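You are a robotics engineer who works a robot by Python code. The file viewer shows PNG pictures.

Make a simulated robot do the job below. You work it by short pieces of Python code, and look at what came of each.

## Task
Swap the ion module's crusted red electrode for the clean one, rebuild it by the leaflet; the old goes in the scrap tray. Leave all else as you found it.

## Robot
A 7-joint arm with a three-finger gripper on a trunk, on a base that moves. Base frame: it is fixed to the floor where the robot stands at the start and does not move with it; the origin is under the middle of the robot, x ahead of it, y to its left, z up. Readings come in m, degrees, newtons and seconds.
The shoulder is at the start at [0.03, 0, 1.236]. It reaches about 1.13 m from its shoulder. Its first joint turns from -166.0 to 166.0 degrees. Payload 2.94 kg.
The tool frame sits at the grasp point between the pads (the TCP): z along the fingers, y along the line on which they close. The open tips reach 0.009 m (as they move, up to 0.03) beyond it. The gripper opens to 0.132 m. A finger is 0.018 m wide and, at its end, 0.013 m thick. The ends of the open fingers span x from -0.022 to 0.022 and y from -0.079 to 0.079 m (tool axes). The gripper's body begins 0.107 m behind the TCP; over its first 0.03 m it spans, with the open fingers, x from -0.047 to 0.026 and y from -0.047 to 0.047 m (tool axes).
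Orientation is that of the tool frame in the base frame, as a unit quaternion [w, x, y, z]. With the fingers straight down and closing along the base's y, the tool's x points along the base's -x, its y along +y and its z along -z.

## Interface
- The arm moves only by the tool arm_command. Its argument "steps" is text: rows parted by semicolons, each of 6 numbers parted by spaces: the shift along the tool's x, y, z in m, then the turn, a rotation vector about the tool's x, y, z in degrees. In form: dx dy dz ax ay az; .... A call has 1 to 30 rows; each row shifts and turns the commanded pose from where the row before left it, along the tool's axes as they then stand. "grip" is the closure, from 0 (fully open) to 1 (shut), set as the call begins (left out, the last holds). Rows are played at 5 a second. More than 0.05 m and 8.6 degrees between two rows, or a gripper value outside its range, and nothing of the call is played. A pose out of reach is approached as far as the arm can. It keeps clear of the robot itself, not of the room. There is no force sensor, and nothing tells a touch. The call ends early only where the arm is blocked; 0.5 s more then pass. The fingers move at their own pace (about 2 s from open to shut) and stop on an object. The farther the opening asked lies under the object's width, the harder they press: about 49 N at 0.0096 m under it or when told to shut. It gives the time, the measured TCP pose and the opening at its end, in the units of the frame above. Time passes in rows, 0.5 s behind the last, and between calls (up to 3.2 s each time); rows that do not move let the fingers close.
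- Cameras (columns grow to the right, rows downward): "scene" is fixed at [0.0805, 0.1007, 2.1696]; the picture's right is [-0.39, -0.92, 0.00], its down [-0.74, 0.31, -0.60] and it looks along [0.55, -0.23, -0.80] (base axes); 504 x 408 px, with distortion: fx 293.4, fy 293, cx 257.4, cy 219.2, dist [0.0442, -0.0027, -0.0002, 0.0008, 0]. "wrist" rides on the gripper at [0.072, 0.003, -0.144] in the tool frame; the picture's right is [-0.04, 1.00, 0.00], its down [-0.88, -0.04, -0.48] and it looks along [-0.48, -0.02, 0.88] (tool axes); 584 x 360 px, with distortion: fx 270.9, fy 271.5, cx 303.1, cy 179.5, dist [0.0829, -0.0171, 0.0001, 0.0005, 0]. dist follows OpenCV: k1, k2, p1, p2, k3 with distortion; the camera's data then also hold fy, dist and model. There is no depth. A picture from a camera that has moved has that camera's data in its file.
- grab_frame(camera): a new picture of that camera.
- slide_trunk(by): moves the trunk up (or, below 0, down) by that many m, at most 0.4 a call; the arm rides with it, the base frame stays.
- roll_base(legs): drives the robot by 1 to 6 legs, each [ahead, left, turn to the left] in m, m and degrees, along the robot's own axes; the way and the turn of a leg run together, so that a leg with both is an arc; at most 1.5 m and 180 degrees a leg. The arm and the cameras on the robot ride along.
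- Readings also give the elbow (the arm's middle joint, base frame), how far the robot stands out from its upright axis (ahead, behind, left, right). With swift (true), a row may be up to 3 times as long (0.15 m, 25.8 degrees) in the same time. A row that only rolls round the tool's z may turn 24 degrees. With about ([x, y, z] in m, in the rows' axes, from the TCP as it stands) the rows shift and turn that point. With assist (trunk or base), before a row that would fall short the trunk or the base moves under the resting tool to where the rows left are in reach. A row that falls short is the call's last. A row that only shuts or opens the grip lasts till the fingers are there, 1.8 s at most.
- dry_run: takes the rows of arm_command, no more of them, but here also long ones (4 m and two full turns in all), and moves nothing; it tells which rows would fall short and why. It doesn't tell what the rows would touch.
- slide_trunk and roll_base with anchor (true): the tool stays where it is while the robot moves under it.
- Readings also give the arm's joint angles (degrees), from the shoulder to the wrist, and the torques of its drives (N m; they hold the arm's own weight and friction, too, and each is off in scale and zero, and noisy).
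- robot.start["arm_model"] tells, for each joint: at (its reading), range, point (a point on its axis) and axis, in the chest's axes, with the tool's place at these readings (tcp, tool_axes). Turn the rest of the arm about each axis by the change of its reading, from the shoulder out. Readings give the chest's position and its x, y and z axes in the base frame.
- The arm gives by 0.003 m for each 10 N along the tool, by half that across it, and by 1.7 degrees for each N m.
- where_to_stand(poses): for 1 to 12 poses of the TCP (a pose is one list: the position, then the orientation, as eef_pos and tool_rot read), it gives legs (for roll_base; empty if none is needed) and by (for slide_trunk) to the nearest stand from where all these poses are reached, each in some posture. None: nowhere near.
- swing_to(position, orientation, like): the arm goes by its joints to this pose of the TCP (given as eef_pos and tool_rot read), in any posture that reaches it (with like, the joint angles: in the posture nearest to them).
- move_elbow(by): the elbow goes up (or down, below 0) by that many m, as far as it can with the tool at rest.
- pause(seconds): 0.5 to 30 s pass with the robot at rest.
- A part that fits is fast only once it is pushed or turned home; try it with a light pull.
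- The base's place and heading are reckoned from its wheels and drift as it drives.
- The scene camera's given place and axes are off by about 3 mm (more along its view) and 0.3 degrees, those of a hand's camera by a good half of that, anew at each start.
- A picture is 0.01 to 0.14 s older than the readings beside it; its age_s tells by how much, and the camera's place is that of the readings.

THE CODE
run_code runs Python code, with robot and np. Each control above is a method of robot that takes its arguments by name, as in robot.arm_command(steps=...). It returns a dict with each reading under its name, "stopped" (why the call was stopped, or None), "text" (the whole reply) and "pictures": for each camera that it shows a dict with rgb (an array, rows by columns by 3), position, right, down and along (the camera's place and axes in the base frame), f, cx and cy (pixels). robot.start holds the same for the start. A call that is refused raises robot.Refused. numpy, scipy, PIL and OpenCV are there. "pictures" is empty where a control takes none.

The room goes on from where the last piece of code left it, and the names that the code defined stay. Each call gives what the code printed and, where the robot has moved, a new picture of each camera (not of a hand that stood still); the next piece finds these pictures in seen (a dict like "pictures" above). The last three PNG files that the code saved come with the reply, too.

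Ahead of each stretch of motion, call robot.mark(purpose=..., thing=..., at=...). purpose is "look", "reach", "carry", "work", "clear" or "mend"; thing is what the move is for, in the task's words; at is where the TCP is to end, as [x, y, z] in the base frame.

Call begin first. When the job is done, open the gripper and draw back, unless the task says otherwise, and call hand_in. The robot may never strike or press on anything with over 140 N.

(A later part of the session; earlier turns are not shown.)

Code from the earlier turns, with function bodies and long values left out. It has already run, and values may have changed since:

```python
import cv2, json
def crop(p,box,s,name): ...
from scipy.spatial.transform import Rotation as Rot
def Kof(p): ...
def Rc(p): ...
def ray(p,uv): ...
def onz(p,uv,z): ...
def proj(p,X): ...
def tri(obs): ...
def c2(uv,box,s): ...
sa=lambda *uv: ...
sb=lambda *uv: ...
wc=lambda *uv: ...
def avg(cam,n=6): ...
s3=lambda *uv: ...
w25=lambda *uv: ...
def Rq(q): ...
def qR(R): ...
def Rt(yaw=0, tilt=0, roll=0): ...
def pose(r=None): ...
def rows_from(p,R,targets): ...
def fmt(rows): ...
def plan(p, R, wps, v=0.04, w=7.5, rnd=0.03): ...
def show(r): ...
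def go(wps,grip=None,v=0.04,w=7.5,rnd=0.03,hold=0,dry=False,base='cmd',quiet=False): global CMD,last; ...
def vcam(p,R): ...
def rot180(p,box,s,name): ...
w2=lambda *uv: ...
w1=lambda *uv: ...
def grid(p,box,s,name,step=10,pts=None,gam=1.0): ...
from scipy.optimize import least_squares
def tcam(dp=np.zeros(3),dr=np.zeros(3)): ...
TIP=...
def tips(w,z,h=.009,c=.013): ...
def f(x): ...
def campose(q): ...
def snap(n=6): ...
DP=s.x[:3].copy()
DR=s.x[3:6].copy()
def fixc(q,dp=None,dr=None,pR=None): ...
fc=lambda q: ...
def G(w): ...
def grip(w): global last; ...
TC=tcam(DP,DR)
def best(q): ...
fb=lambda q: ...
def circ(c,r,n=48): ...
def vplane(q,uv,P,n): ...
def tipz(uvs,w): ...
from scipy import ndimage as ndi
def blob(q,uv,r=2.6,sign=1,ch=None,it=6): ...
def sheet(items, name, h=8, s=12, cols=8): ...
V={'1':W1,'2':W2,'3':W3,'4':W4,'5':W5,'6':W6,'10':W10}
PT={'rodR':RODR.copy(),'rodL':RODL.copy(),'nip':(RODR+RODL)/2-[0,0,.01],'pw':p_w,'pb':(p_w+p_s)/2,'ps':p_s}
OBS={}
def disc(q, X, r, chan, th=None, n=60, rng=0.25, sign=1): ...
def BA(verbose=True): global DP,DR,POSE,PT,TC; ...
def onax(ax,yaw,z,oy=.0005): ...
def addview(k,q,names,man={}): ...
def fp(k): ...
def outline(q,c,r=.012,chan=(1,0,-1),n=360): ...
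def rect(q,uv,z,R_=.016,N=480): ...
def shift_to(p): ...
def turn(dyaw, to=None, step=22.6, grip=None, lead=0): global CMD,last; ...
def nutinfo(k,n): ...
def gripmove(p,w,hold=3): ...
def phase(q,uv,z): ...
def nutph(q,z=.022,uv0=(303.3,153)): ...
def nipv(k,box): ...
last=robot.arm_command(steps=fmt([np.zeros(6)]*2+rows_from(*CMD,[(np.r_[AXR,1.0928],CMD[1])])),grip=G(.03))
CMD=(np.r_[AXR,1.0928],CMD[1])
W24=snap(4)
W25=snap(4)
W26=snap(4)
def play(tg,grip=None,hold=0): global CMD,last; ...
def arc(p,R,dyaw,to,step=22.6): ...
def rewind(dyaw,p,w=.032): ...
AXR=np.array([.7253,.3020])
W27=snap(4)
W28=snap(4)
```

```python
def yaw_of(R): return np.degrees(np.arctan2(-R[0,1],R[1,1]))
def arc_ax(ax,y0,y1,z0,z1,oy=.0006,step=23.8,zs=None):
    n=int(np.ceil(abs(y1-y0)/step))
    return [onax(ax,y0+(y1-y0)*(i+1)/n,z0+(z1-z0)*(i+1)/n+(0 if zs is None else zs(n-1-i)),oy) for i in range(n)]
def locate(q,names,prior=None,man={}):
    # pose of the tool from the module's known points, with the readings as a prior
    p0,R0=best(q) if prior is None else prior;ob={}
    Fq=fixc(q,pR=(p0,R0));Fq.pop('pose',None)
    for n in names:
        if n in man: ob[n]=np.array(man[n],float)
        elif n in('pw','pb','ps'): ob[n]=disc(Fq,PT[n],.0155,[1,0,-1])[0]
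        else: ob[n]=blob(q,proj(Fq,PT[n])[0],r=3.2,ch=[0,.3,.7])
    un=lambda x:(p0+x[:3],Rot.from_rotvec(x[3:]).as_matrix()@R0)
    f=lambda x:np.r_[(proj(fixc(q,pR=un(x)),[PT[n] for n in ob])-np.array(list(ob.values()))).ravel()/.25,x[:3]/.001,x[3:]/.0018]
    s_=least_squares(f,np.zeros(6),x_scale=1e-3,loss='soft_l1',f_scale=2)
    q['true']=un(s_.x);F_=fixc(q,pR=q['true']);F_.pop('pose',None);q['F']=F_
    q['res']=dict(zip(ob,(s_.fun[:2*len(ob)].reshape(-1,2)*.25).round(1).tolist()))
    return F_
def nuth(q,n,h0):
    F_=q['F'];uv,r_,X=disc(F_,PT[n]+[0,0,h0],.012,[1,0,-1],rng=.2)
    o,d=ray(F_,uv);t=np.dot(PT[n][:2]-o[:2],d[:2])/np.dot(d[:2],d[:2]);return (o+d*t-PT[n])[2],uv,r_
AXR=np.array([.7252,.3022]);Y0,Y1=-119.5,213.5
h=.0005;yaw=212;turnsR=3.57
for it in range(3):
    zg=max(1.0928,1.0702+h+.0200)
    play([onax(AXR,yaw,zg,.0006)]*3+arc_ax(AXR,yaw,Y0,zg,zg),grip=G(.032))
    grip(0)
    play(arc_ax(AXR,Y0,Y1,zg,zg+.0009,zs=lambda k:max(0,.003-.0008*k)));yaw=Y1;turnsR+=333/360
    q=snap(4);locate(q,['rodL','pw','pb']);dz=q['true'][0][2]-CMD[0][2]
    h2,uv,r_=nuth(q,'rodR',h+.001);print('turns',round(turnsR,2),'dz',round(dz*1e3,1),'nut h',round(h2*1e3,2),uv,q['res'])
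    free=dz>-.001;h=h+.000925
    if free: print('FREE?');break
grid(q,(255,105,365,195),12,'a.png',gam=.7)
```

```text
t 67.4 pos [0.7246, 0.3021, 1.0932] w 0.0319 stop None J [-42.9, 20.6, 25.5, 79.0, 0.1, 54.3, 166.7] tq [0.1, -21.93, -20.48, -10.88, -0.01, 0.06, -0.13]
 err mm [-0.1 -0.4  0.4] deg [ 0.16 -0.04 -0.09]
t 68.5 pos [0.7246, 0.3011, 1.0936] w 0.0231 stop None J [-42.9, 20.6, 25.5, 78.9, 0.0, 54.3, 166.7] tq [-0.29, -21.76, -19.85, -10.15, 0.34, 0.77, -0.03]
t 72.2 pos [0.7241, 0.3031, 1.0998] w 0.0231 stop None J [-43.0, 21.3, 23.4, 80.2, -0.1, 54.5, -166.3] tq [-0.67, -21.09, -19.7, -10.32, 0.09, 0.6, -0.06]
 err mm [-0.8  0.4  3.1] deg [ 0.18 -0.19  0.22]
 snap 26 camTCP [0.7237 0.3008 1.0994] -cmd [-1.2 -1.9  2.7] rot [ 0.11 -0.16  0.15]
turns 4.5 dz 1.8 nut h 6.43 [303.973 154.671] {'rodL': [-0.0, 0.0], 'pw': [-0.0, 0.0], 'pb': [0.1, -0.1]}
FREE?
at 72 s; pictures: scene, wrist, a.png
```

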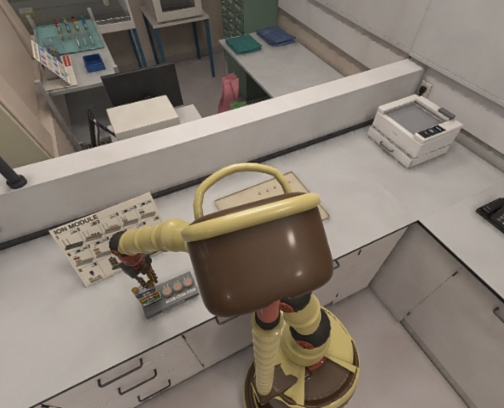

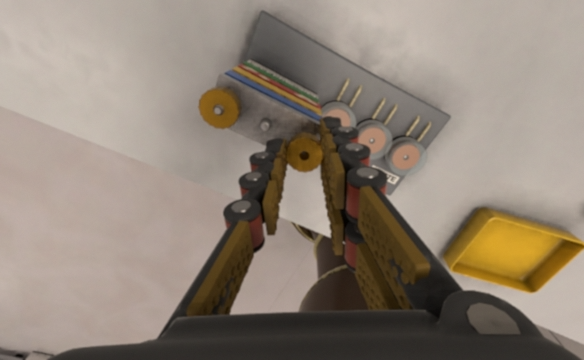

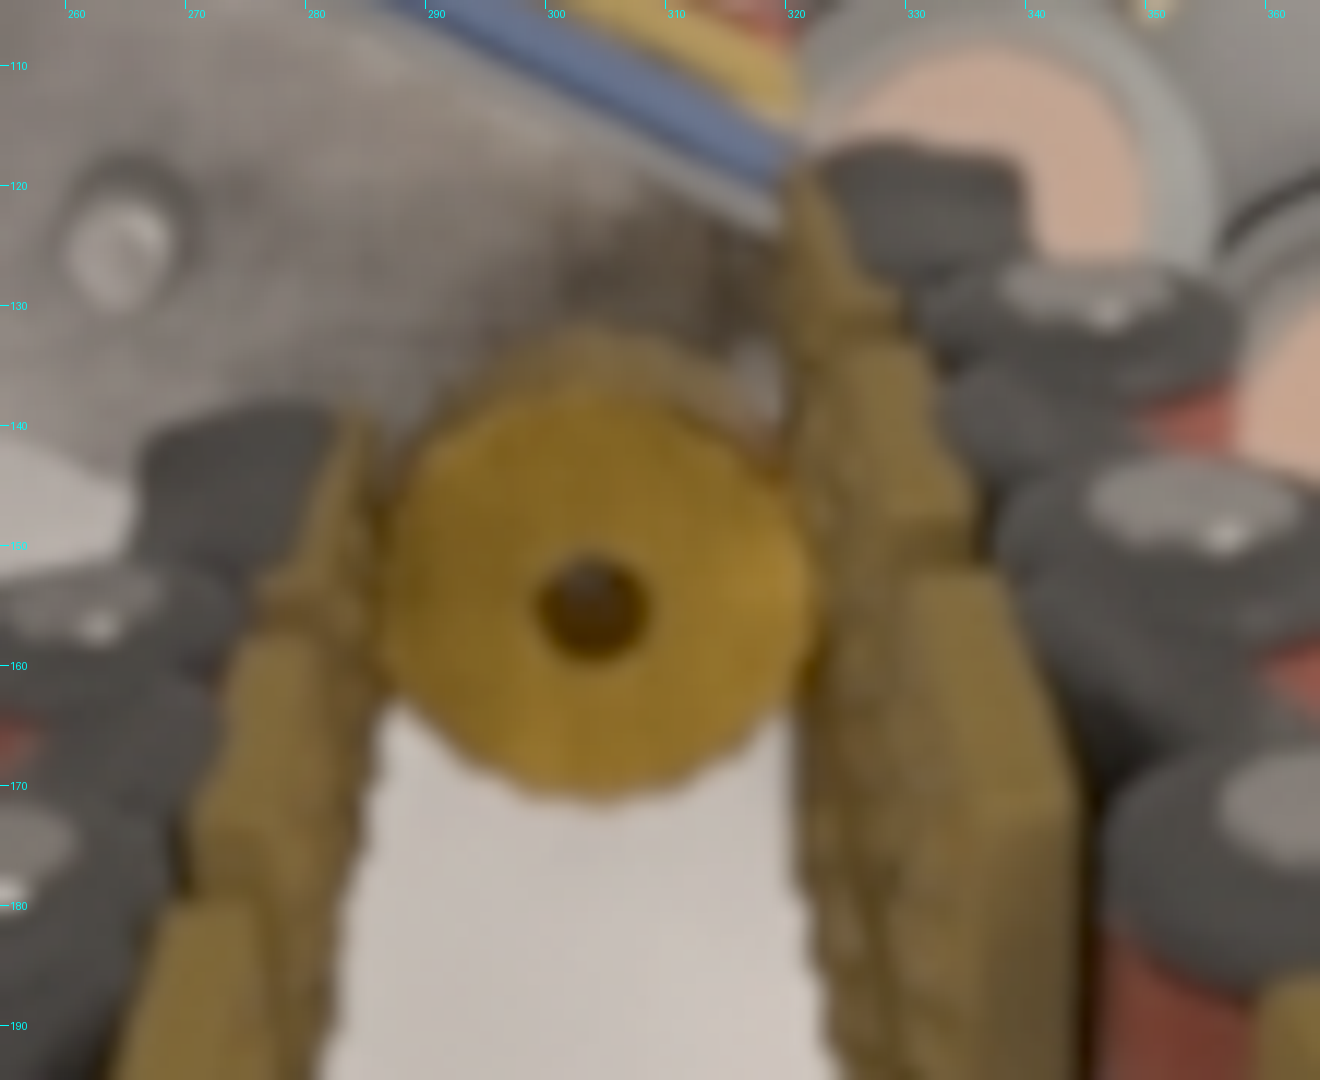

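```python
W29=q
play([onax(AXR,Y1,1.1003,.0006),onax(AXR,Y1,1.104,.0006)])
q=snap(4);locate(q,['rodL','pw','pb']);dz=q['true'][0][2]-CMD[0][2]
h2,uv,r_=nuth(q,'rodR',.01);print('dz',round(dz*1e3,1),'nut h',round(h2*1e3,2),uv,q['res'],q['true'][0])
grid(q,(255,105,365,195),12,'a.png',gam=.7)
```

```text
t 72.9 pos [0.7233, 0.3012, 1.1047] w 0.0231 stop None J [-43.1, 21.0, 23.1, 80.1, -0.2, 55.2, -166.2] tq [-1.02, -21.29, -20.11, -10.73, 0.16, 0.78, -0.01]
 err mm [-1.6 -1.5  0.7] deg [ 0.21 -0.3   0.11]
 snap 27 camTCP [0.7252 0.3003 1.1065] -cmd [ 0.3 -2.4  2.5] rot [ 0.03 -0.32  0.13]
dz 1.7 nut h 13.71 [304.0325 154.5577] {'rodL': [-0.0, -0.0], 'pw': [0.0, 0.0], 'pb': [0.1, 0.0]} [0.7249 0.3016 1.1057]
at 73 s; pictures: scene, wrist, a.png
```

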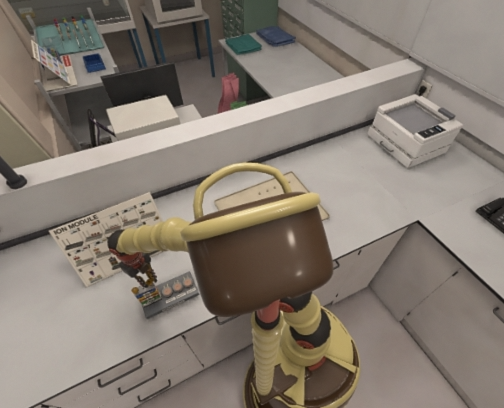

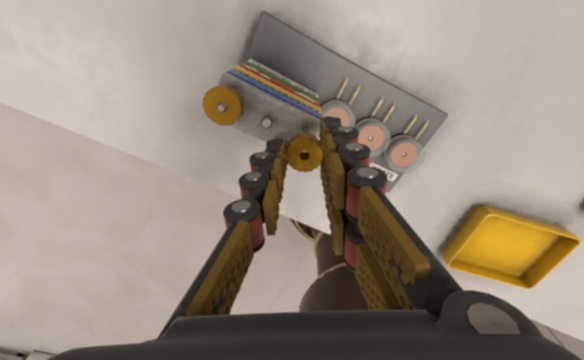

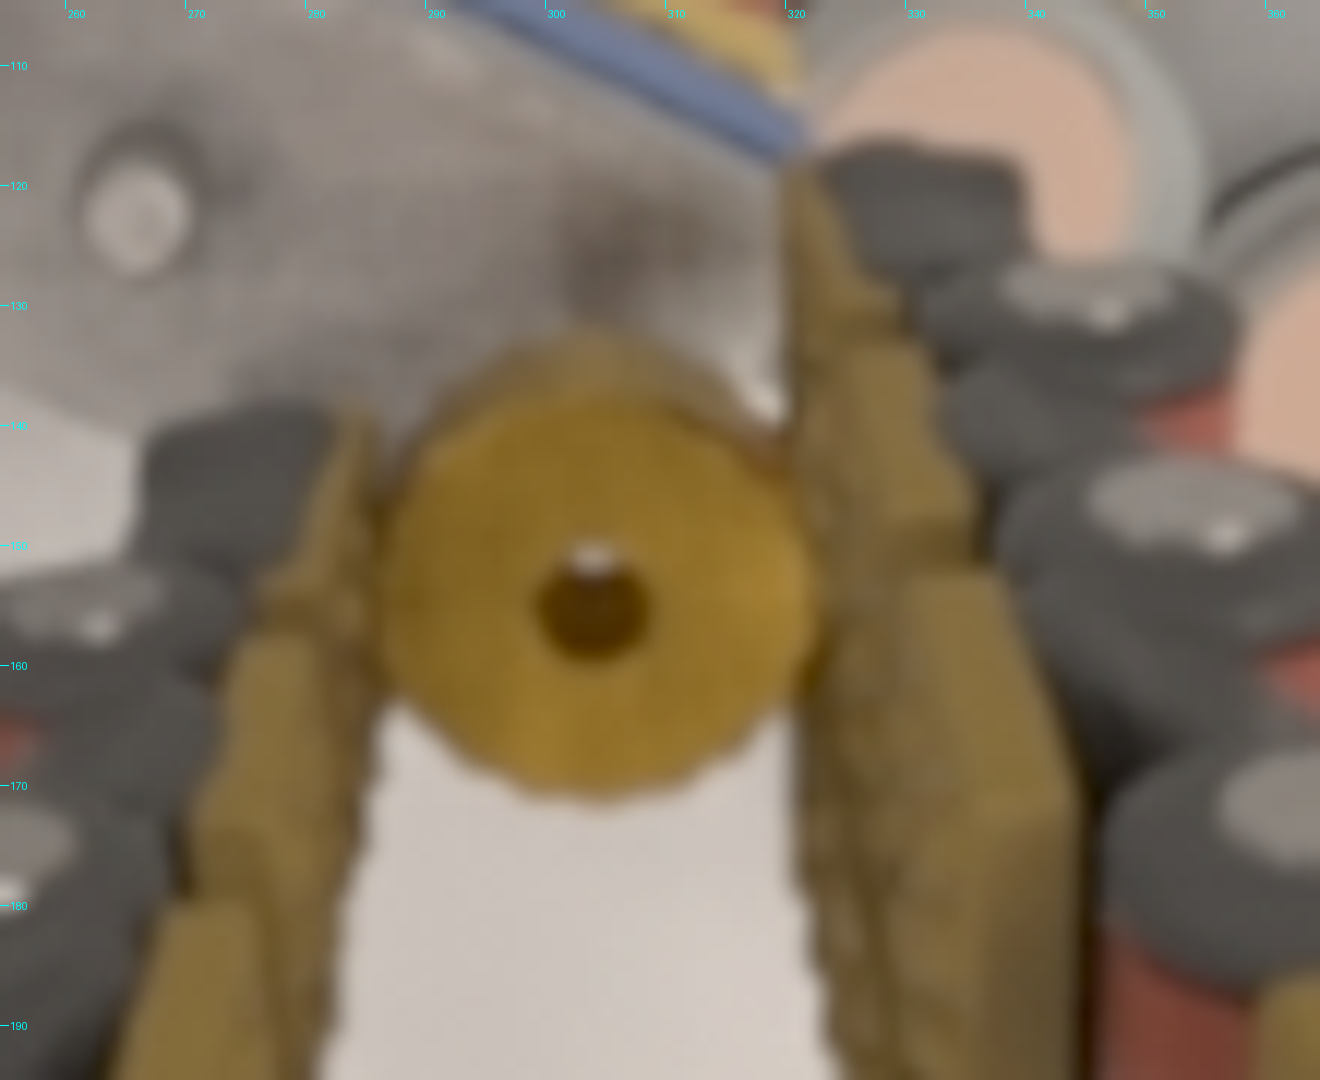

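```python
def plan_yaw(wps,v=.045,w=8.4,rnd=.04,y0=None):
    # wps: (pos,yaw[,v]); tool upright, yaw may run past 180
    p0=CMD[0];out=[];prev=(p0,y0)
    W_=[]
    for a in wps:
        p,y=np.array(a[0],float),a[1];n=max(1,int(np.ceil(abs(y-prev[1])/150)))
        for i in range(n):
            s_=(i+1)/n;W_.append((prev[0]+(p-prev[0])*s_,Rt(prev[1]+(y-prev[1])*s_),a[2] if len(a)>2 else v))
        prev=(p,y)
    return W_
def gy(wps,y0,grip=None,v=.045,w=8.4,rnd=.04,hold=0,dry=False):
    return go(plan_yaw(wps,v,w,rnd,y0),grip=grip,v=v,w=w,rnd=rnd,hold=hold,dry=dry)
NUT1=np.array([.85,-.185,.9375])
robot.mark(purpose="carry",thing="right nut",at=list(NUT1))
p=CMD[0]
wp=[(p+[0,0,.025],213.5,.02),([.77,.15,1.13],150),([.845,-.165,1.0],55),(NUT1+[0,0,.012],47,.025)]
gy(wp,213.5,dry=True)
gy(wp,213.5)
q=snap(4)
```

```text
23 every row is in reach
t 78.0 pos [0.8511, -0.1861, 0.9499] w 0.0231 stop None J [6.2, 20.6, 34.7, 90.2, 0.3, 33.9, -49.5] tq [-0.07, -20.29, -18.64, -9.07, 0.13, 0.31, -0.02]
 err mm [ 1.1 -1.1  0.4] deg [ 0.09 -0.21  0.29]
 snap 28 camTCP [ 0.8525 -0.187   0.9497] -cmd [ 2.5 -2.   0.2] rot [ 0.11 -0.34  0.32]
at 78 s; pictures: scene, wrist
```

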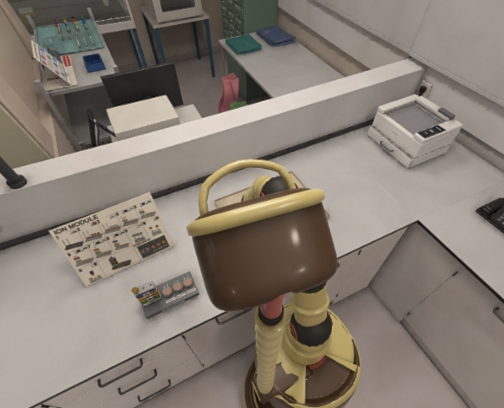

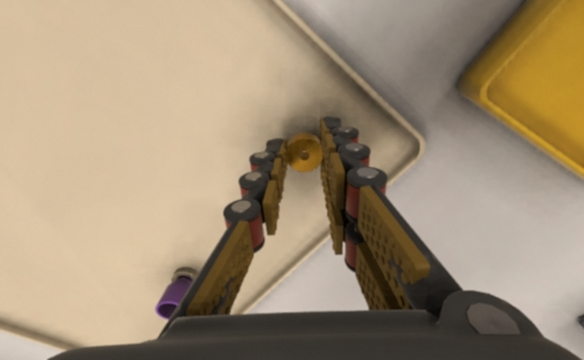

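```python
gy([(NUT1-[0,0,.0005],47,.006)],47)
qa=snap(4);nutph(qa,.022)
robot.mark(purpose="clear",thing="right nut",at=list(NUT1+[0,0,.03]))
grip(.038)
qb=snap(4);nutph(qb,.022);N1pic=qb
AXL=np.array([.7203,.3620])
robot.mark(purpose="reach",thing="left nut",at=[*AXL,1.0925])
YL0,YL1=-116,217
gy([(NUT1+[0,0,.045],45,.025),([.78,.10,1.125],-35),([.725,.34,1.14],-108),(onax(AXL,YL0,1.112,.0006)[0],YL0,.02)],47)
q=snap(4);locate(q,['rodL']);p,R=q['true'];print('rodL in tool',R.T@(PT['rodL']-p)*1e3,(p-CMD[0])*1e3)
grid(q,(220,70,400,200),7,'a.png',gam=.8)
```

```text
t 79.0 pos [0.8515, -0.1856, 0.939] w 0.0231 stop None J [6.2, 21.8, 35.0, 89.6, 0.4, 33.2, -49.5] tq [-0.29, -19.53, -17.53, -8.59, 0.19, -0.03, -0.08]
 err mm [ 1.5 -0.6  2. ] deg [0.11 0.05 0.18]
 snap 29 camTCP [ 0.8514 -0.1887  0.9383] -cmd [ 1.4 -3.7  1.3] rot [ 0.15 -0.26  0.2 ]
  nut [303.331  154.4329] r 12.42 tool [-0.1412  0.04   22.    ] rodtop-nut px [-2.2862 -0.7924] phase (np.float64(19.8), np.float64(4.2))
t 80.6 pos [0.8508, -0.1857, 0.9378] w 0.0381 stop None J [6.1, 21.9, 35.1, 89.6, 0.3, 33.2, -49.4] tq [-0.06, -20.4, -18.25, -8.52, -0.09, 0.15, -0.01]
 snap 30 camTCP [ 0.8516 -0.1868  0.9377] -cmd [ 1.6 -1.8  0.7] rot [ 0.12 -0.07  0.25]
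  nut [302.7818 155.252 ] r 12.17 tool [-0.7052 -0.3472 22.    ] rodtop-nut px [ 4.6189 -4.112 ] phase (np.float64(19.7), np.float64(6.5))
t 85.6 pos [0.718, 0.3613, 1.1147] w 0.0381 stop None J [-46.9, 26.9, 20.8, 72.1, -0.3, 59.9, 167.0] tq [0.78, -22.94, -20.79, -11.86, 0.03, 0.05, -0.1]
 err mm [-1.8 -1.   2.7] deg [-0.04 -0.16  0.17]
 snap 31 camTCP [0.7193 0.3609 1.1134] -cmd [-0.5 -1.4  1.4] rot [-0.2  -0.28  0.23]
rodL in tool [-0.3398  1.3821 42.7692] [-0.6752 -0.1315  0.987 ]
at 86 s; pictures: scene, wrist, a.png
```

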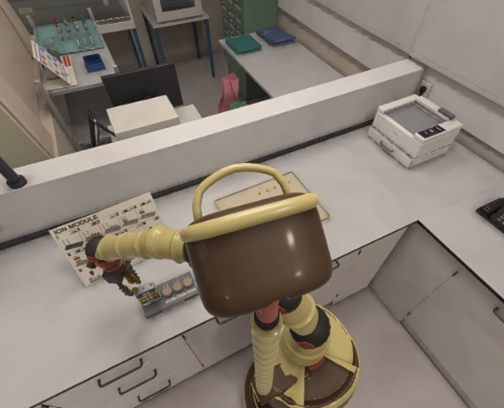

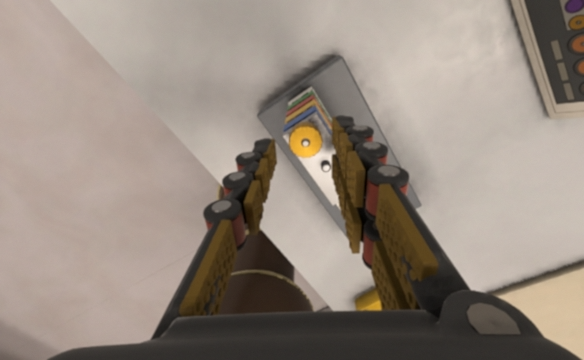

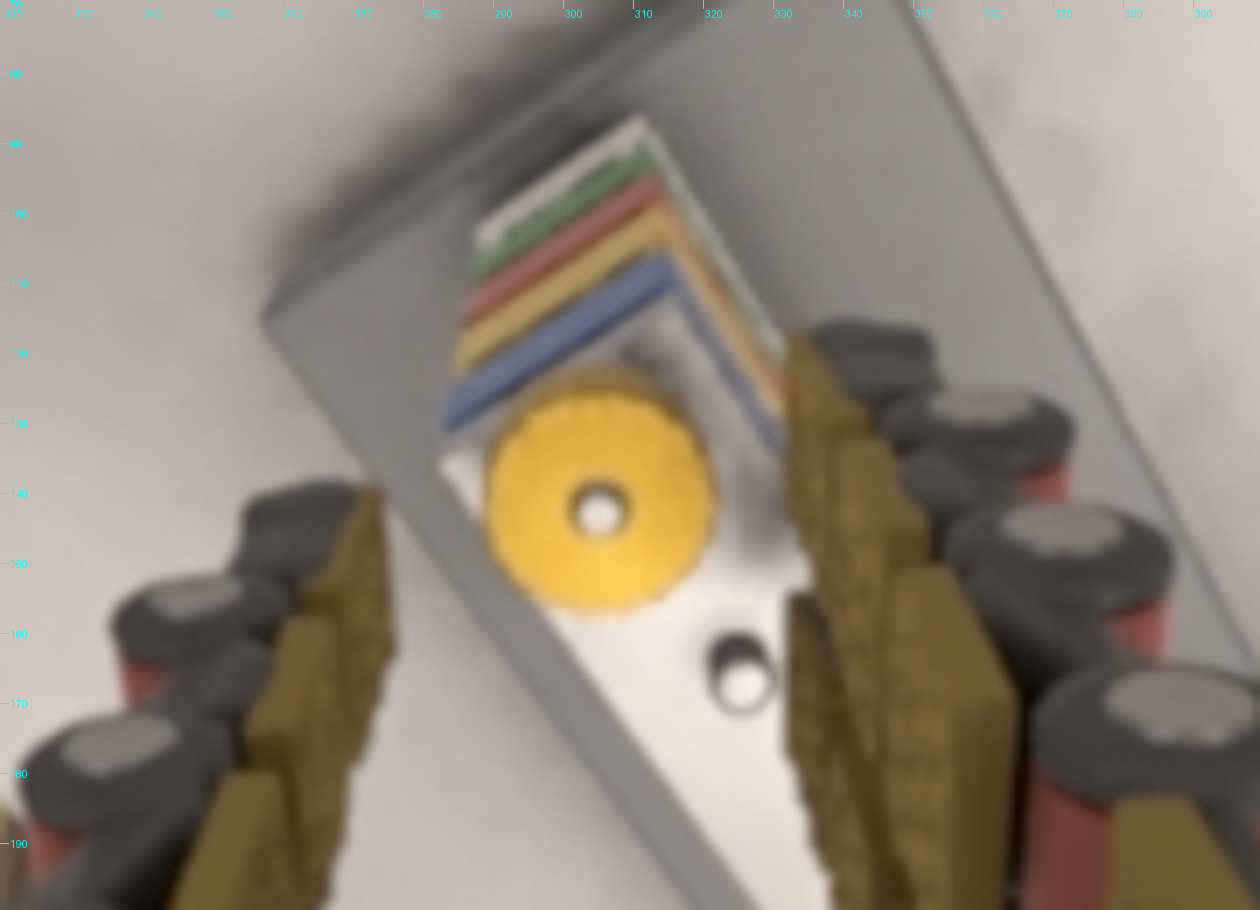

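```python
W30=q
def edgepts(F_,img,A,B,chan=(1/3,1/3,1/3),sign=0,rng=2.5,step=3,mask=None,minstr=4):
    # measured picture points of the edge near the 3D segment A-B; returns (t, uv, normal)
    g=img.astype(float)@np.array(chan,float);A=np.array(A,float);B=np.array(B,float)
    e=proj(F_,[A,B]);n=int(np.clip(np.linalg.norm(e[1]-e[0])/step,3,60));t=(np.arange(n)+.5)/n
    X=A+t[:,None]*(B-A);u=proj(F_,X);d=proj(F_,X+1e-3*(B-A))-u;d/=np.linalg.norm(d,axis=1)[:,None];nr=np.c_[-d[:,1],d[:,0]]
    ss=np.arange(-rng-1,rng+1.01,.25);out=[]
    for i in range(n):
        if not(4<u[i,0]<580 and 4<u[i,1]<356):continue
        if mask is not None and mask[int(u[i,1]),int(u[i,0])]:continue
        v=np.mean([ndi.map_coordinates(g,(u[i]+k*d[i]+ss[:,None]*nr[i]).T[::-1],order=1,mode='nearest') for k in(-1,0,1)],0)
        gr=ndi.gaussian_filter1d(v,2,order=1)*4;gr=abs(gr) if sign==0 else sign*gr
        j=np.argmax(gr[4:-4])+4
        if gr[j]<minstr or j==4 or j==len(gr)-5:continue
        w=np.clip(gr-.6*gr[j],0,None)*(abs(np.arange(len(gr))-j)<7);o=(w*ss).sum()/w.sum()
        out.append((t[i],u[i]+o*nr[i],nr[i]))
    return out
def gmask(w):
    # picture region that the gripper may cover at opening w
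    m=np.zeros((360,584),np.uint8);m[305:]=1;m[280:,430:]=1
    zt=.03 if w<.06 else .03-(w-.06)*.25
    for sg,xs in((-1,(-.011,.011)),(1,(-.024,.024))):
        P=[[x,sg*(w/2+y),z] for x in xs for y,z in((-.002,zt+.002),(.016,zt+.002),(.028,zt-.02),(.036,-.04),(0,-.04))]+[[x,sg*y,-.105] for x in xs for y in(.015,.06)]
        cv2.fillConvexPoly(m,cv2.convexHull(proj(TC,P).astype(np.int32)),1)
    return ndi.binary_dilation(m,iterations=2)
def mod(x,y,z,M=None):
    M=MOD if M is None else M
    c,s_=np.cos(M[2]),np.sin(M[2]);return np.array([M[0]+c*x-s_*y,M[1]+s_*x+c*y,z])
cc=(PT['rodR']+PT['rodL'])/2;d=PT['rodL']-PT['rodR'];MOD=np.array([cc[0],cc[1],np.arctan2(-d[0],d[1])]);print(MOD,np.degrees(MOD[2]))
def inmod(X):
    c,s_=np.cos(MOD[2]),np.sin(MOD[2]);d=np.array(X[:2])-MOD[:2];return np.array([c*d[0]+s_*d[1],-s_*d[0]+c*d[1],X[2]])
print(inmod(tri([(fp('2'),w25(439,244)),(fp('1'),w1(103,669))])[0]),inmod(tri([(fp('2'),w25(853,229)),(fp('1'),w1(1050,603))])[0]),inmod(onz(fp('1'),w1(1248,38),.926)))
BASE=np.array([-.056,.055,-.189,.046,.926])
def base_edges(B=None):
    x0,x1,y0,y1,z=BASE if B is None else B
    return [((x0,y0,z),(x0,y1,z),(-1,0)),((x0,y1,z),(x1,y1,z),(0,1)),((x1,y1,z),(x1,y0,z),(1,0)),((x1,y0,z),(x0,y0,z),(0,-1))]
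def stackmask(F_,top=1.072):
    m=np.zeros((360,584),np.uint8);P=[mod(x,y,z) for x in(-.018,.018) for y in(-.045,.045) for z in(.925,top)]
    cv2.fillConvexPoly(m,cv2.convexHull(proj(F_,P).astype(np.int32)),1)
    P=[mod(x,y,z) for x in(-.025,.045) for y in(-.19,-.045) for z in(.925,.95)]
    cv2.fillConvexPoly(m,cv2.convexHull(proj(F_,P).astype(np.int32)),1);return m>0
def base_obs(q,F_,extra=None):
    m=gmask(q.get('w',.1321))|stackmask(F_);c=inmod(F_['position']);o=[]
    if extra is not None:m=m|extra
    for i,(A,B,n) in enumerate(base_edges()):
        if np.dot(c[:2]-np.array(A[:2]),n)>-.002:continue
        for t,uv,nr in edgepts(F_,q['rgb'],mod(*A),mod(*B),mask=m,minstr=6):
            if .04<t<.96:o.append((i,t,uv,nr))
    return o
def base_res(F_,o,B=None,M=None):
    if not o:return np.zeros(0)
    E=base_edges(B);X=[mod(*(np.array(E[i][0])*(1-t)+np.array(E[i][1])*t),M) for i,t,_,_ in o]
    return ((proj(F_,X)-np.array([a[2] for a in o]))*np.array([a[3] for a in o])).sum(1)
EO={k:base_obs(V[k],fp(k)) for k in V}
s_=least_squares(lambda B:np.concatenate([base_res(fp(k),EO[k],B) for k in V]),BASE,x_scale=1e-3,loss='soft_l1',f_scale=.3);BASE=s_.x;print(BASE)
EO={k:base_obs(V[k],fp(k)) for k in V}
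for k in V:
    r_=base_res(fp(k),EO[k]);ii=np.array([a[0] for a in EO[k]]);print(k,[(i,int((ii==i).sum()),round(float(np.median(r_[ii==i])),2),round(float(r_[ii==i].std()),2)) for i in range(4) if (ii==i).any()])
o=base_obs(W30,W30['F']);grid(W30,(220,30,460,260),5,'a.png',pts=[a[2] for a in o])
```

```text
[0.7227 0.3311 0.0807] 4.622481120273106
[ 0.0594 -0.1889  0.925 ] [0.0587 0.045  0.9264] [-0.0592  0.0442  0.926 ]
[-0.0578  0.0574 -0.1896  0.0453  0.9263]
1 [(1, 12, -0.12, 0.06), (2, 48, 1.68, 0.15)]
2 [(1, 4, 0.78, 0.33), (2, 51, 1.93, 0.11), (3, 8, -0.04, 0.06)]
3 [(2, 17, 1.69, 0.04), (3, 8, 0.09, 0.05)]
4 [(2, 17, 1.83, 0.11), (3, 9, -0.07, 0.1)]
5 [(2, 23, 1.74, 0.09), (3, 9, -0.05, 0.05)]
6 [(1, 2, -0.32, 1.1), (2, 25, 1.65, 0.09), (3, 8, 0.16, 0.05)]
10 [(0, 20, 1.42, 0.17), (1, 5, -0.65, 0.13)]
11 [(0, 18, 1.7, 0.15), (1, 4, -0.86, 0.07), (2, 20, 2.23, 0.06)]
12 [(0, 10, 1.5, 0.07), (1, 4, -0.79, 0.4), (2, 8, 2.35, 0.01)]
13 [(0, 7, 2.34, 0.02), (2, 17, 1.64, 0.09)]
14 [(1, 1, 1.02, 0.0), (3, 3, -0.07, 0.01)]
15 [(1, 2, 1.5, 0.1), (3, 2, -0.05, 0.03)]
16 [(0, 16, 1.42, 0.14), (1, 1, -0.84, 0.0)]
17 [(1, 1, 1.34, 0.0), (3, 3, -0.08, 0.02)]
18 [(1, 2, 1.36, 0.16), (3, 2, -0.04, 0.01)]
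19 [(1, 1, 1.3, 0.0), (3, 2, 0.05, 0.03)]
20 [(0, 15, 1.48, 0.12), (1, 2, -0.04, 0.25)]
22 [(0, 28, 2.22, 0.08), (1, 2, 0.94, 0.12), (2, 17, 1.92, 0.06)]
23 [(1, 1, 0.7, 0.0), (3, 8, -0.04, 0.05)]
25 [(1, 1, 1.69, 0.0), (3, 2, 0.01, 0.01)]
27 [(0, 15, 1.12, 0.16), (1, 1, 0.01, 0.0)]
28 [(1, 1, 1.36, 0.0), (3, 2, -0.0, 0.02)]
at 86 s; pictures: a.png
```

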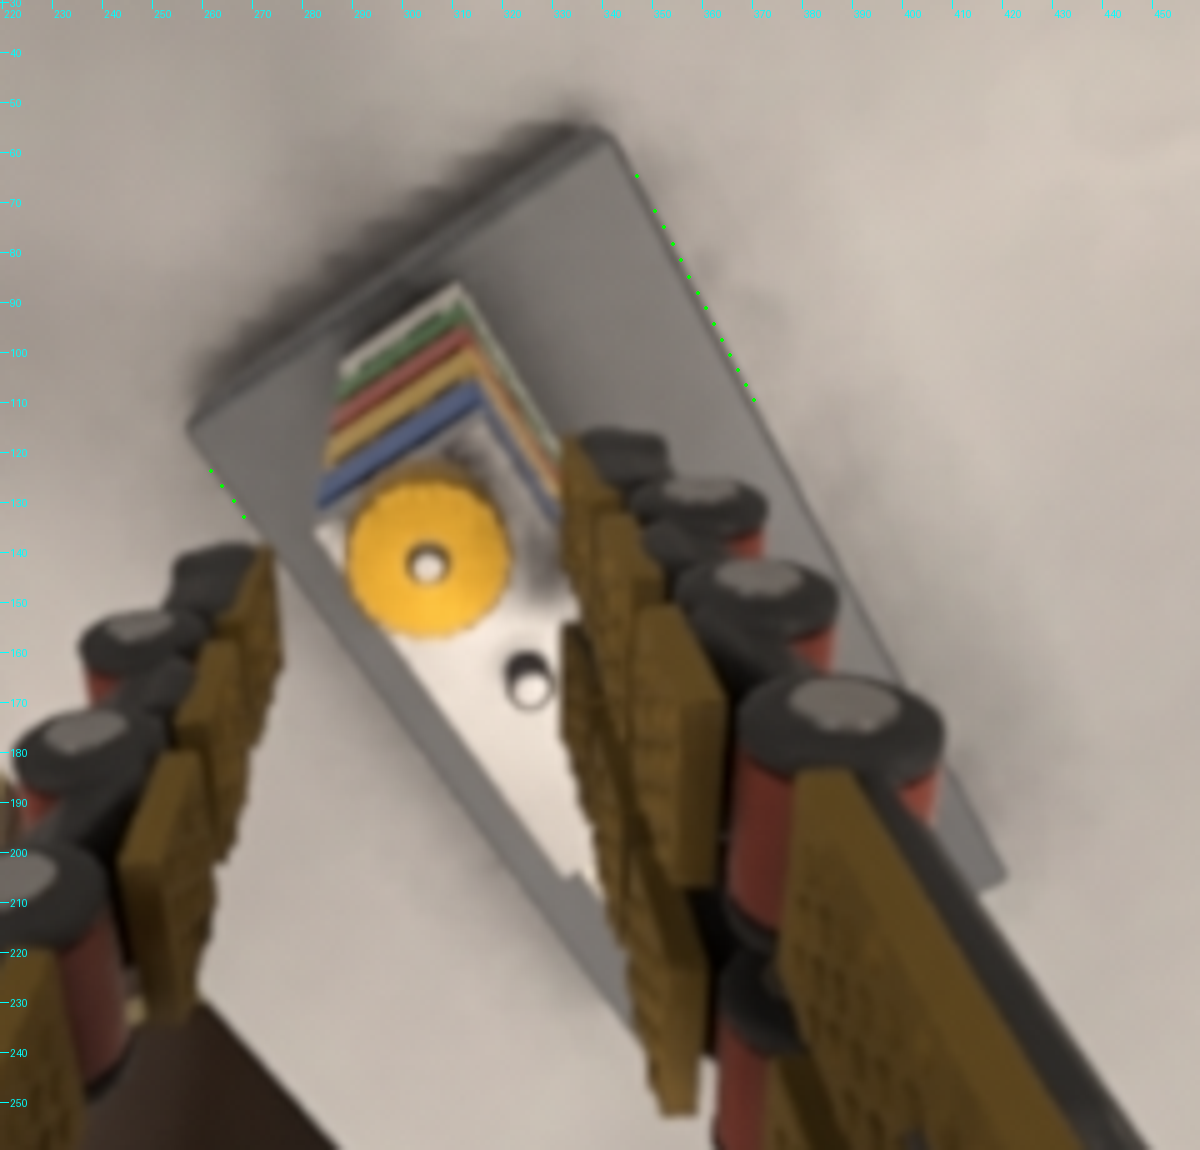

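```python
BASE=np.array([-.0598,.0595,-.1896,.0453,.9263])
for k in list(OBS):OBS[k].pop('nip',None)
def BA2(keys,verbose=True):
    global DP,DR,TC,BASE,MOD
    ks=keys;ns=['pw','pb','ps'];B={k:best(V[k]) for k in ks};EO={k:base_obs(V[k],fp(k)) for k in ks};n0=6+6*len(ks)
    def un(x):
        pt=dict(zip(ns,x[n0:n0+9].reshape(-1,3)));M=x[n0+9:n0+12];pt['rodR']=mod(0,-.03,x[n0+12],M);pt['rodL']=mod(0,.03,x[n0+12],M)
        return x[:3],x[3:6],{k:(B[k][0]+x[6+6*i:9+6*i],Rot.from_rotvec(x[9+6*i:12+6*i]).as_matrix()@B[k][1]) for i,k in enumerate(ks)},pt,M,x[n0+13:]
    def f(x,pr=False):
        dp,dr,ps,pt,M,Bs=un(x);r=[]
        for k in ks:
            F_=fixc(V[k],dp,dr,ps[k]);e=proj(F_,[pt[n] for n in OBS[k]])-np.array(list(OBS[k].values()));r+=list(e.ravel()/.2)
            e2=base_res(F_,EO[k],Bs,M);r+=list(e2/.6)
            if pr:print(k,'pts',abs(e).max().round(2),'edges',len(e2),e2.std().round(2) if len(e2) else '',np.round((ps[k][0]-V[k]['cmd'][0])*1e3,1),np.round(np.degrees(Rot.from_matrix(ps[k][1]@V[k]['cmd'][1].T).as_rotvec()),2))
        for i,k in enumerate(ks): r+=list(x[6+6*i:9+6*i]/(.001 if k=='1' else .0006))+list(x[9+6*i:12+6*i]/.0018)
        c=tcam(dp,dr)
        for w,z in ((.0496,.0291),(.1321,.0087)): r+=list((proj(c,tips(w+.0008,z,.0088,.013))-TIP[w]).ravel()/1.0)
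        return np.array(r+list(dp/.002)+list(dr/.004))
    x0=np.r_[DP,DR,np.zeros(6*len(ks)),np.ravel([PT[n] for n in ns]),MOD,PT['rodR'][2],BASE]
    s_=least_squares(f,x0,x_scale=1e-3,loss='soft_l1',f_scale=1.5,max_nfev=15);f(s_.x,verbose)
    DP,DR,ps,pt,MOD,BASE=un(s_.x);POSE.update(ps);PT.update(pt);TC=tcam(DP,DR)
    print('dp',DP*1e3,'dr',np.degrees(DR),'MOD',MOD,np.degrees(MOD[2]),'BASE',BASE,'rod',PT['rodR'],PT['rodL'],[inmod(PT[n]) for n in ns])
V['30']=W30;OBS['30']={'rodL':blob(W30,(305.2,143),r=3.2,ch=[0,.3,.7])};POSE['30']=W30['true']
import time;t0=time.time()
KS=['1','2','3','4','6','10','11','13','15','16','20','22','27','28','30']
BA2(KS,False);BA2(KS);print(time.time()-t0)
p,R=POSE['30'];print('rodL in tool',R.T@(PT['rodL']-p)*1e3)
```

```text
dp [-1.9058  0.3254  1.8837] dr [ 0.0644 -0.107   0.1355] MOD [0.7226 0.3311 0.0816] 4.6756457017734645 BASE [-0.06    0.0597 -0.1898  0.0455  0.9263] rod [0.7251 0.3012 1.0707] [0.7202 0.361  1.0707] [array([-0.0001, -0.1633,  0.9458]), array([-0.    , -0.1168,  0.9459]), array([-0.0001, -0.0701,  0.9463])]
1 pts 0.26 edges 94 0.57 [-0.4  0.6  1.4] [ 0.01  0.05 -0.22]
2 pts 0.11 edges 65 0.18 [ 0.2  0.3 -0.2] [-0.03 -0.04 -0.06]
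3 pts 0.08 edges 26 0.15 [-0.1  0.1  0.1] [-0.1  -0.05  0.03]
4 pts 0.08 edges 25 0.1 [-0.6 -0.2  0.2] [ 0.12  0.1  -0.06]
6 pts 0.08 edges 36 0.29 [-0.1  0.1 -0.3] [-0.15 -0.21  0.02]
10 pts 0.08 edges 78 0.15 [-0.7 -1.  -0.3] [ 0.18 -0.09  0.08]
11 pts 0.13 edges 54 0.15 [-0.9 -0.6  0.2] [ 0.17 -0.11  0.13]
13 pts 0.13 edges 60 0.12 [-0.  -1.7  0.3] [-0.11 -0.15  0.26]
15 pts 0.2 edges 5 0.45 [-0.  -0.7  0.8] [-0.08 -0.26  0.18]
16 pts 0.07 edges 51 0.14 [-0.  -1.3  0.1] [ 0.11 -0.04 -0.05]
20 pts 0.1 edges 51 0.1 [-0.1 -1.4 -0.1] [-0.08  0.06 -0.27]
22 pts 0.18 edges 54 0.14 [-0.9 -1.3  0.3] [-0.18 -0.02  0.36]
27 pts 0.18 edges 50 0.11 [ 0.  -1.2  0.7] [ 0.01 -0.08 -0.01]
28 pts 0.21 edges 4 0.37 [-0.5  0.1 -1.3] [-0.15  0.01  0.2 ]
30 pts 0.02 edges 19 0.06 [-0.9 -0.4  1.1] [-0.09 -0.16  0.17]
dp [-1.9132  0.314   1.8425] dr [ 0.0746 -0.0993  0.095 ] MOD [0.7227 0.3311 0.0827] 4.740546571174894 BASE [-0.0601  0.0597 -0.1899  0.0456  0.9262] rod [0.7251 0.3012 1.0707] [0.7202 0.361  1.0707] [array([-0.0002, -0.1635,  0.9457]), array([-0.0001, -0.1168,  0.9457]), array([-0.0002, -0.0702,  0.9462])]
63.098073959350586
rodL in tool [-0.1722  1.4129 42.3358]
at 86 s; pictures: none, as the robot has not moved
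```

```python
def locate(q,names,prior=None,man={},extra=None,it=2,pr=True):
    p0,R0=best(q) if prior is None else prior;x=np.zeros(6)
    un=lambda x:(p0+x[:3],Rot.from_rotvec(x[3:]).as_matrix()@R0)
    for _ in range(it):
        Fq=fixc(q,pR=un(x));Fq.pop('pose',None);ob={}
        for n in names:
            if n in man: ob[n]=np.array(man[n],float)
            elif n in('pw','pb','ps'): ob[n]=disc(Fq,PT[n],.0155,[1,0,-1])[0]
            else: ob[n]=blob(q,proj(Fq,PT[n])[0],r=3.2,ch=[0,.3,.7])
        eo=base_obs(q,Fq,extra)
        def f(x):
            F_=fixc(q,pR=un(x));a=(proj(F_,[PT[n] for n in ob])-np.array(list(ob.values()))).ravel()/.2 if ob else []
            return np.r_[a,base_res(F_,eo)/.6,x[:3]/.001,x[3:]/.0018]
        s_=least_squares(f,x,x_scale=1e-3,loss='soft_l1',f_scale=1.5);x=s_.x
    q['true']=un(x);F_=fixc(q,pR=q['true']);F_.pop('pose',None);q['F']=F_;q['ob']=ob
    q['res']=dict(zip(ob,(s_.fun[:2*len(ob)].reshape(-1,2)*.2).round(1).tolist()));e=base_res(F_,eo)
    if pr:print('  true',q['true'][0],'-cmd',np.round((q['true'][0]-q['cmd'][0])*1e3,1),np.round(np.degrees(Rot.from_matrix(q['true'][1]@q['cmd'][1].T).as_rotvec()),2),q['res'],len(e),e.std().round(2) if len(e) else'')
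    return F_
AXL=np.array([.7206,.3618]);zg=1.0918
go([onax(AXL,YL0,1.099,.0006)+(.013,),onax(AXL,YL0,zg,.0006)+(.007,)],rnd=.003)
robot.mark(purpose="work",thing="left nut",at=[*AXL,zg])
grip(0)
q=snap(4);nutph(q,.025);locate(q,['rodL'])
play(arc_ax(AXL,YL0,YL0+30,zg,zg+.0001,step=10)+arc_ax(AXL,YL0+30,YL1,zg+.0001,zg+.0009))
q=snap(4);nutph(q,.025);locate(q,['rodL','rodR']);print(nuth(q,'rodL',-.002))
grid(q,(220,70,400,200),7,'a.png',gam=.8)
```

```text
t 87.2 pos [0.7192, 0.3624, 1.0927] w 0.0381 stop None J [-46.8, 27.7, 21.7, 72.4, -0.3, 57.9, 166.9] tq [-0.43, -23.57, -20.87, -11.1, -0.07, 0.06, 0.05]
 err mm [-0.9  0.3  0.9] deg [-0.04 -0.16  0.27]
t 88.4 pos [0.7182, 0.3602, 1.0934] w 0.023 stop None J [-46.7, 27.3, 21.8, 72.7, -0.1, 57.3, 166.8] tq [-0.35, -23.5, -21.52, -11.53, -0.1, -0.08, -0.08]
 snap 32 camTCP [0.7199 0.3601 1.0923] -cmd [-0.1 -2.   0.5] rot [ 0.18 -0.36  0.16]
  nut [303.8229 152.4693] r 11.8 tool [-0.0506  0.4173 25.    ] rodtop-nut px [0.2155 1.7673] phase (np.float64(9.7), np.float64(7.4))
  true [0.7196 0.3613 1.0928] -cmd [-0.5 -0.8  1. ] [ 0.15 -0.3   0.15] {'rodL': [-0.0, 0.0]} 20 0.07
t 92.1 pos [0.7183, 0.3607, 1.0941] w 0.0227 stop None J [-46.6, 27.4, 22.1, 72.1, 0.1, 58.0, -166.6] tq [1.46, -23.6, -21.77, -12.13, -0.85, -0.4, -0.01]
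 err mm [-1.9 -1.6  1.4] deg [0.   0.   0.34]
 snap 33 camTCP [0.7202 0.3594 1.094 ] -cmd [ 0.  -2.9  1.3] rot [0.08 0.11 0.44]
  nut [303.4159 151.3573] r 11.68 tool [ 0.7547  0.1824 25.    ] rodtop-nut px [-0.0104  1.3231] phase (np.float64(14.1), np.float64(3.8))
  true [0.7207 0.3611 1.0953] -cmd [ 0.4 -1.2  2.6] [0.05 0.04 1.09] {'rodL': [-0.6, 0.6], 'rodR': [1.0, -2.4]} 3 0.02
(np.float64(-0.0032395268499636476), array([303.4389, 151.3739]), np.float64(0.011792629079920623))
at 92 s; pictures: scene, wrist, a.png
```

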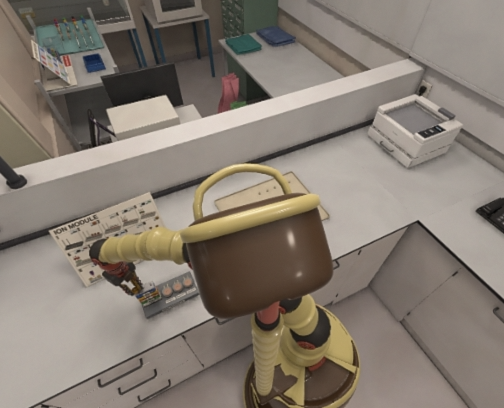

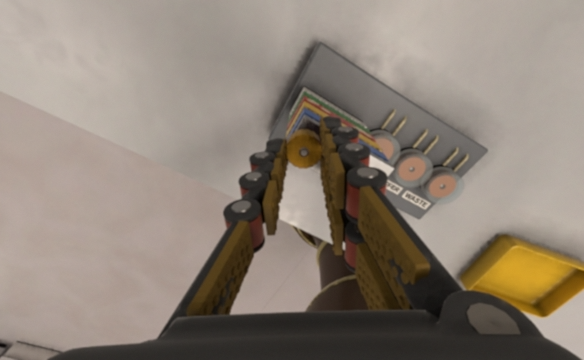

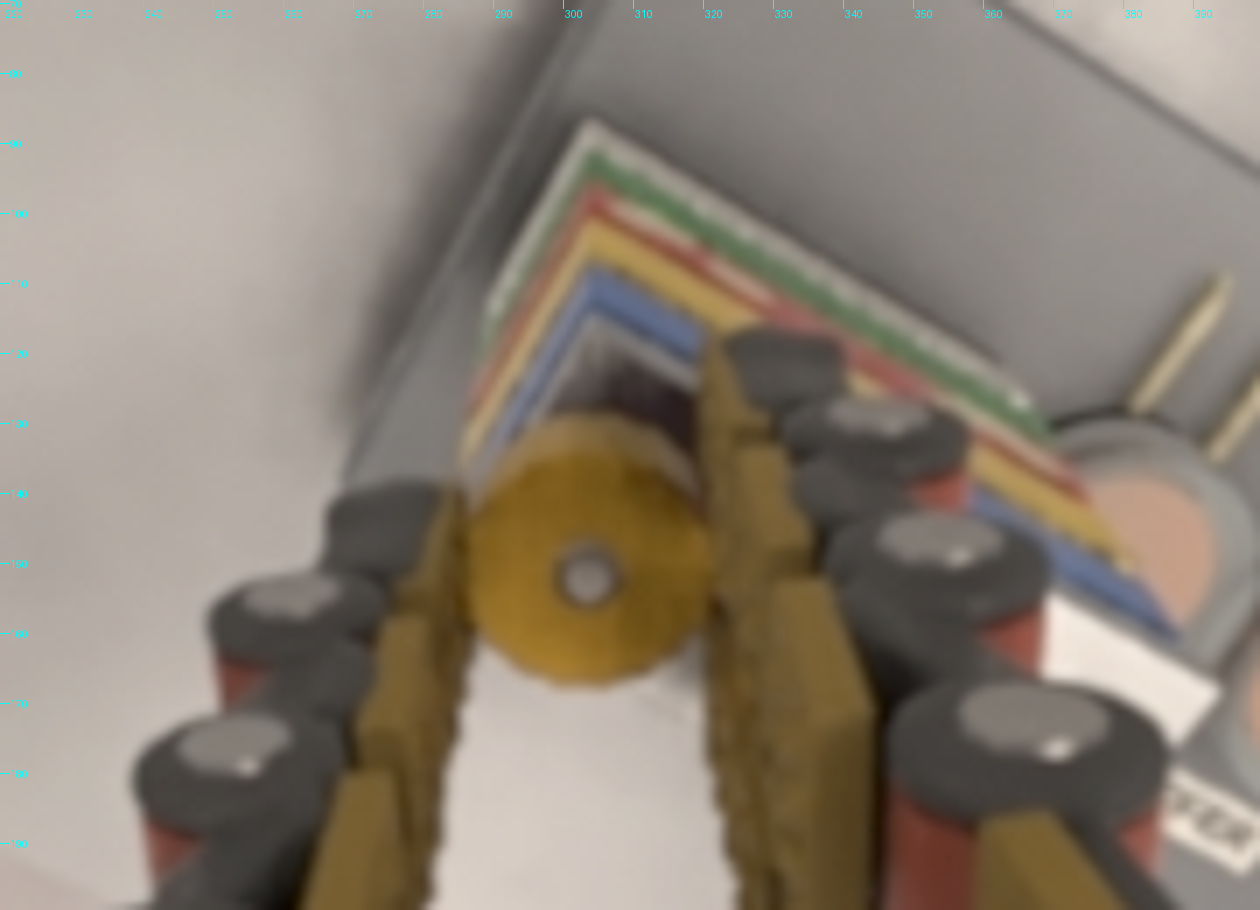

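```python
zend=zg+.0009
for it in range(3):
    play([onax(AXL,YL1,zend,.0006)]*3+arc_ax(AXL,YL1,YL0,zend,zg),grip=G(.032))
    q=snap(3);nutph(q,.024-.0009*it)
    grip(0)
    play(arc_ax(AXL,YL0,YL1,zg,zend))
    q=snap(4);nutph(q,.024-.0009*it);locate(q,['pw','pb']);h_=nuth(q,'rodL',-.001+.0009*it);print('nut h',h_)
    if abs(q['true'][0][2]-CMD[0][2]-.001)>.002 or last['width']<.021: print('check');break
grid(q,(220,70,400,200),7,'a.png',gam=.8)
```

```text
t 96.4 pos [0.7197, 0.36, 1.0926] w 0.0316 stop None J [-46.7, 27.0, 22.7, 72.1, 0.0, 57.6, 167.0] tq [0.42, -22.92, -21.12, -11.07, 0.01, 0.02, -0.1]
 err mm [-0.4 -2.1  0.8] deg [ 0.28 -0.23 -0.15]
 snap 34 camTCP [0.7192 0.3602 1.0932] -cmd [-0.9 -1.9  1.4] rot [ 0.14 -0.15 -0.03]
  nut [304.0678 153.2621] r 11.83 tool [-0.2025  0.5718 24.    ] rodtop-nut px [0.1355 1.2419] phase (np.float64(1.6), np.float64(6.7))
t 97.5 pos [0.7192, 0.3598, 1.0924] w 0.0233 stop None J [-46.7, 27.0, 22.7, 72.1, 0.0, 57.6, 167.0] tq [-0.05, -23.19, -21.37, -11.1, 0.1, 0.23, -0.07]
t 100.7 pos [0.7187, 0.3612, 1.0945] w 0.0233 stop None J [-46.7, 27.0, 22.8, 71.6, 0.0, 58.1, -166.4] tq [0.85, -23.02, -20.33, -10.66, -0.39, 0.32, -0.1]
 err mm [-1.5 -1.1  1.8] deg [-0.11 -0.04  0.34]
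 snap 35 camTCP [0.7197 0.3606 1.0941] -cmd [-0.5 -1.7  1.4] rot [0.04 0.02 0.38]
  nut [304.3643 152.8686] r 11.67 tool [ 0.0689  0.7801 24.    ] rodtop-nut px [0.4491 0.698 ] phase (np.float64(0.4), np.float64(4.4))
  true [0.7195 0.3615 1.0938] -cmd [-0.8 -0.7  1.1] [-0.05 -0.01  0.28] {'pw': [-0.0, 0.0], 'pb': [-0.0, -0.0]} 3 0.02
nut h (np.float64(-0.0005364518219350689), array([304.3744, 152.8387]), np.float64(0.011687836599957965))
t 105.3 pos [0.7182, 0.3628, 1.0941] w 0.0321 stop None J [-46.8, 27.5, 21.5, 73.0, -0.1, 57.3, 166.9] tq [-0.03, -23.03, -20.78, -11.36, -0.15, 0.19, -0.05]
 err mm [-1.9  0.7  2.3] deg [ 0.22 -0.13  0.17]
 snap 36 camTCP [0.7187 0.3614 1.0933] -cmd [-1.4 -0.7  1.5] rot [ 0.24 -0.24  0.24]
  nut [305.661  153.5794] r 11.84 tool [-0.0944  1.626  23.1   ] rodtop-nut px [0.1571 0.6493] phase (np.float64(8.8), np.float64(8.1))
t 106.5 pos [0.7189, 0.3609, 1.0936] w 0.0231 stop None J [-46.7, 27.5, 21.5, 73.0, -0.1, 57.3, 166.8] tq [-1.02, -23.6, -20.46, -10.2, 0.65, 0.78, -0.09]
t 109.8 pos [0.7198, 0.3607, 1.0949] w 0.0231 stop None J [-46.8, 27.2, 22.0, 72.6, -0.2, 57.6, -166.4] tq [-2.94, -24.68, -21.33, -10.72, 0.86, 1.42, 0.01]
 err mm [-0.4 -1.6  2.2] deg [-0.04 -0.25  0.56]
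 snap 37 camTCP [0.7208 0.361  1.0935] -cmd [ 0.5 -1.2  0.8] rot [-0.03 -0.23  0.54]
  nut [303.8902 154.7005] r 11.66 tool [-0.839   0.4247 23.1   ] rodtop-nut px [0.1569 0.0466] phase (np.float64(9.0), np.float64(4.8))
  true [0.7205 0.3617 1.0935] -cmd [ 0.2 -0.6  0.8] [-0.04 -0.22  0.45] {'pw': [-0.0, 0.0], 'pb': [-0.0, -0.1]} 3 0.03
nut h (np.float64(-1.0043741250687077e-05), array([303.9232, 154.7045]), np.float64(0.01163489168445914))
t 114.3 pos [0.7186, 0.3616, 1.0919] w 0.0319 stop None J [-46.7, 27.0, 22.6, 72.2, 0.0, 57.6, 167.0] tq [0.75, -22.95, -21.06, -11.72, 0.02, 0.17, -0.09]
 err mm [-1.5 -0.5  0.1] deg [ 0.28 -0.23  0.01]
 snap 38 camTCP [0.7188 0.3602 1.0936] -cmd [-1.2 -1.8  1.8] rot [ 0.14 -0.18  0.04]
  nut [304.5821 153.9787] r 11.87 tool [ 0.0378  0.9165 22.2   ] rodtop-nut px [0.0943 0.1826] phase (np.float64(15.5), np.float64(7.5))
t 115.4 pos [0.7186, 0.3612, 1.0917] w 0.0234 stop None J [-46.8, 26.9, 22.6, 72.3, -0.1, 57.6, 167.1] tq [-1.7, -23.83, -21.19, -11.27, 0.56, 0.33, -0.08]
t 118.9 pos [0.719, 0.3615, 1.0938] w 0.0234 stop None J [-46.8, 26.9, 22.8, 71.9, -0.1, 57.9, -166.4] tq [-0.69, -24.28, -22.02, -11.7, 0.5, 0.53, -0.06]
 err mm [-1.2 -0.8  1.1] deg [ 0.04 -0.11  0.45]
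 snap 39 camTCP [0.7188 0.3602 1.0941] -cmd [-1.4 -2.1  1.4] rot [-0.03 -0.17  0.51]
  nut [304.0425 153.6528] r 11.59 tool [ 0.284   0.5729 22.2   ] rodtop-nut px [ 0.1991 -0.367 ] phase (np.float64(15.3), np.float64(7.6))
  true [0.7193 0.3613 1.0938] -cmd [-0.9 -1.   1.1] [-0.03 -0.12  0.38] {'pw': [-0.0, 0.0], 'pb': [-0.0, -0.1]} 3 0.02
nut h (np.float64(0.0012993641846892334), array([304.0749, 153.569 ]), np.float64(0.01164039952868009))
at 119 s; pictures: scene, wrist, a.png
```

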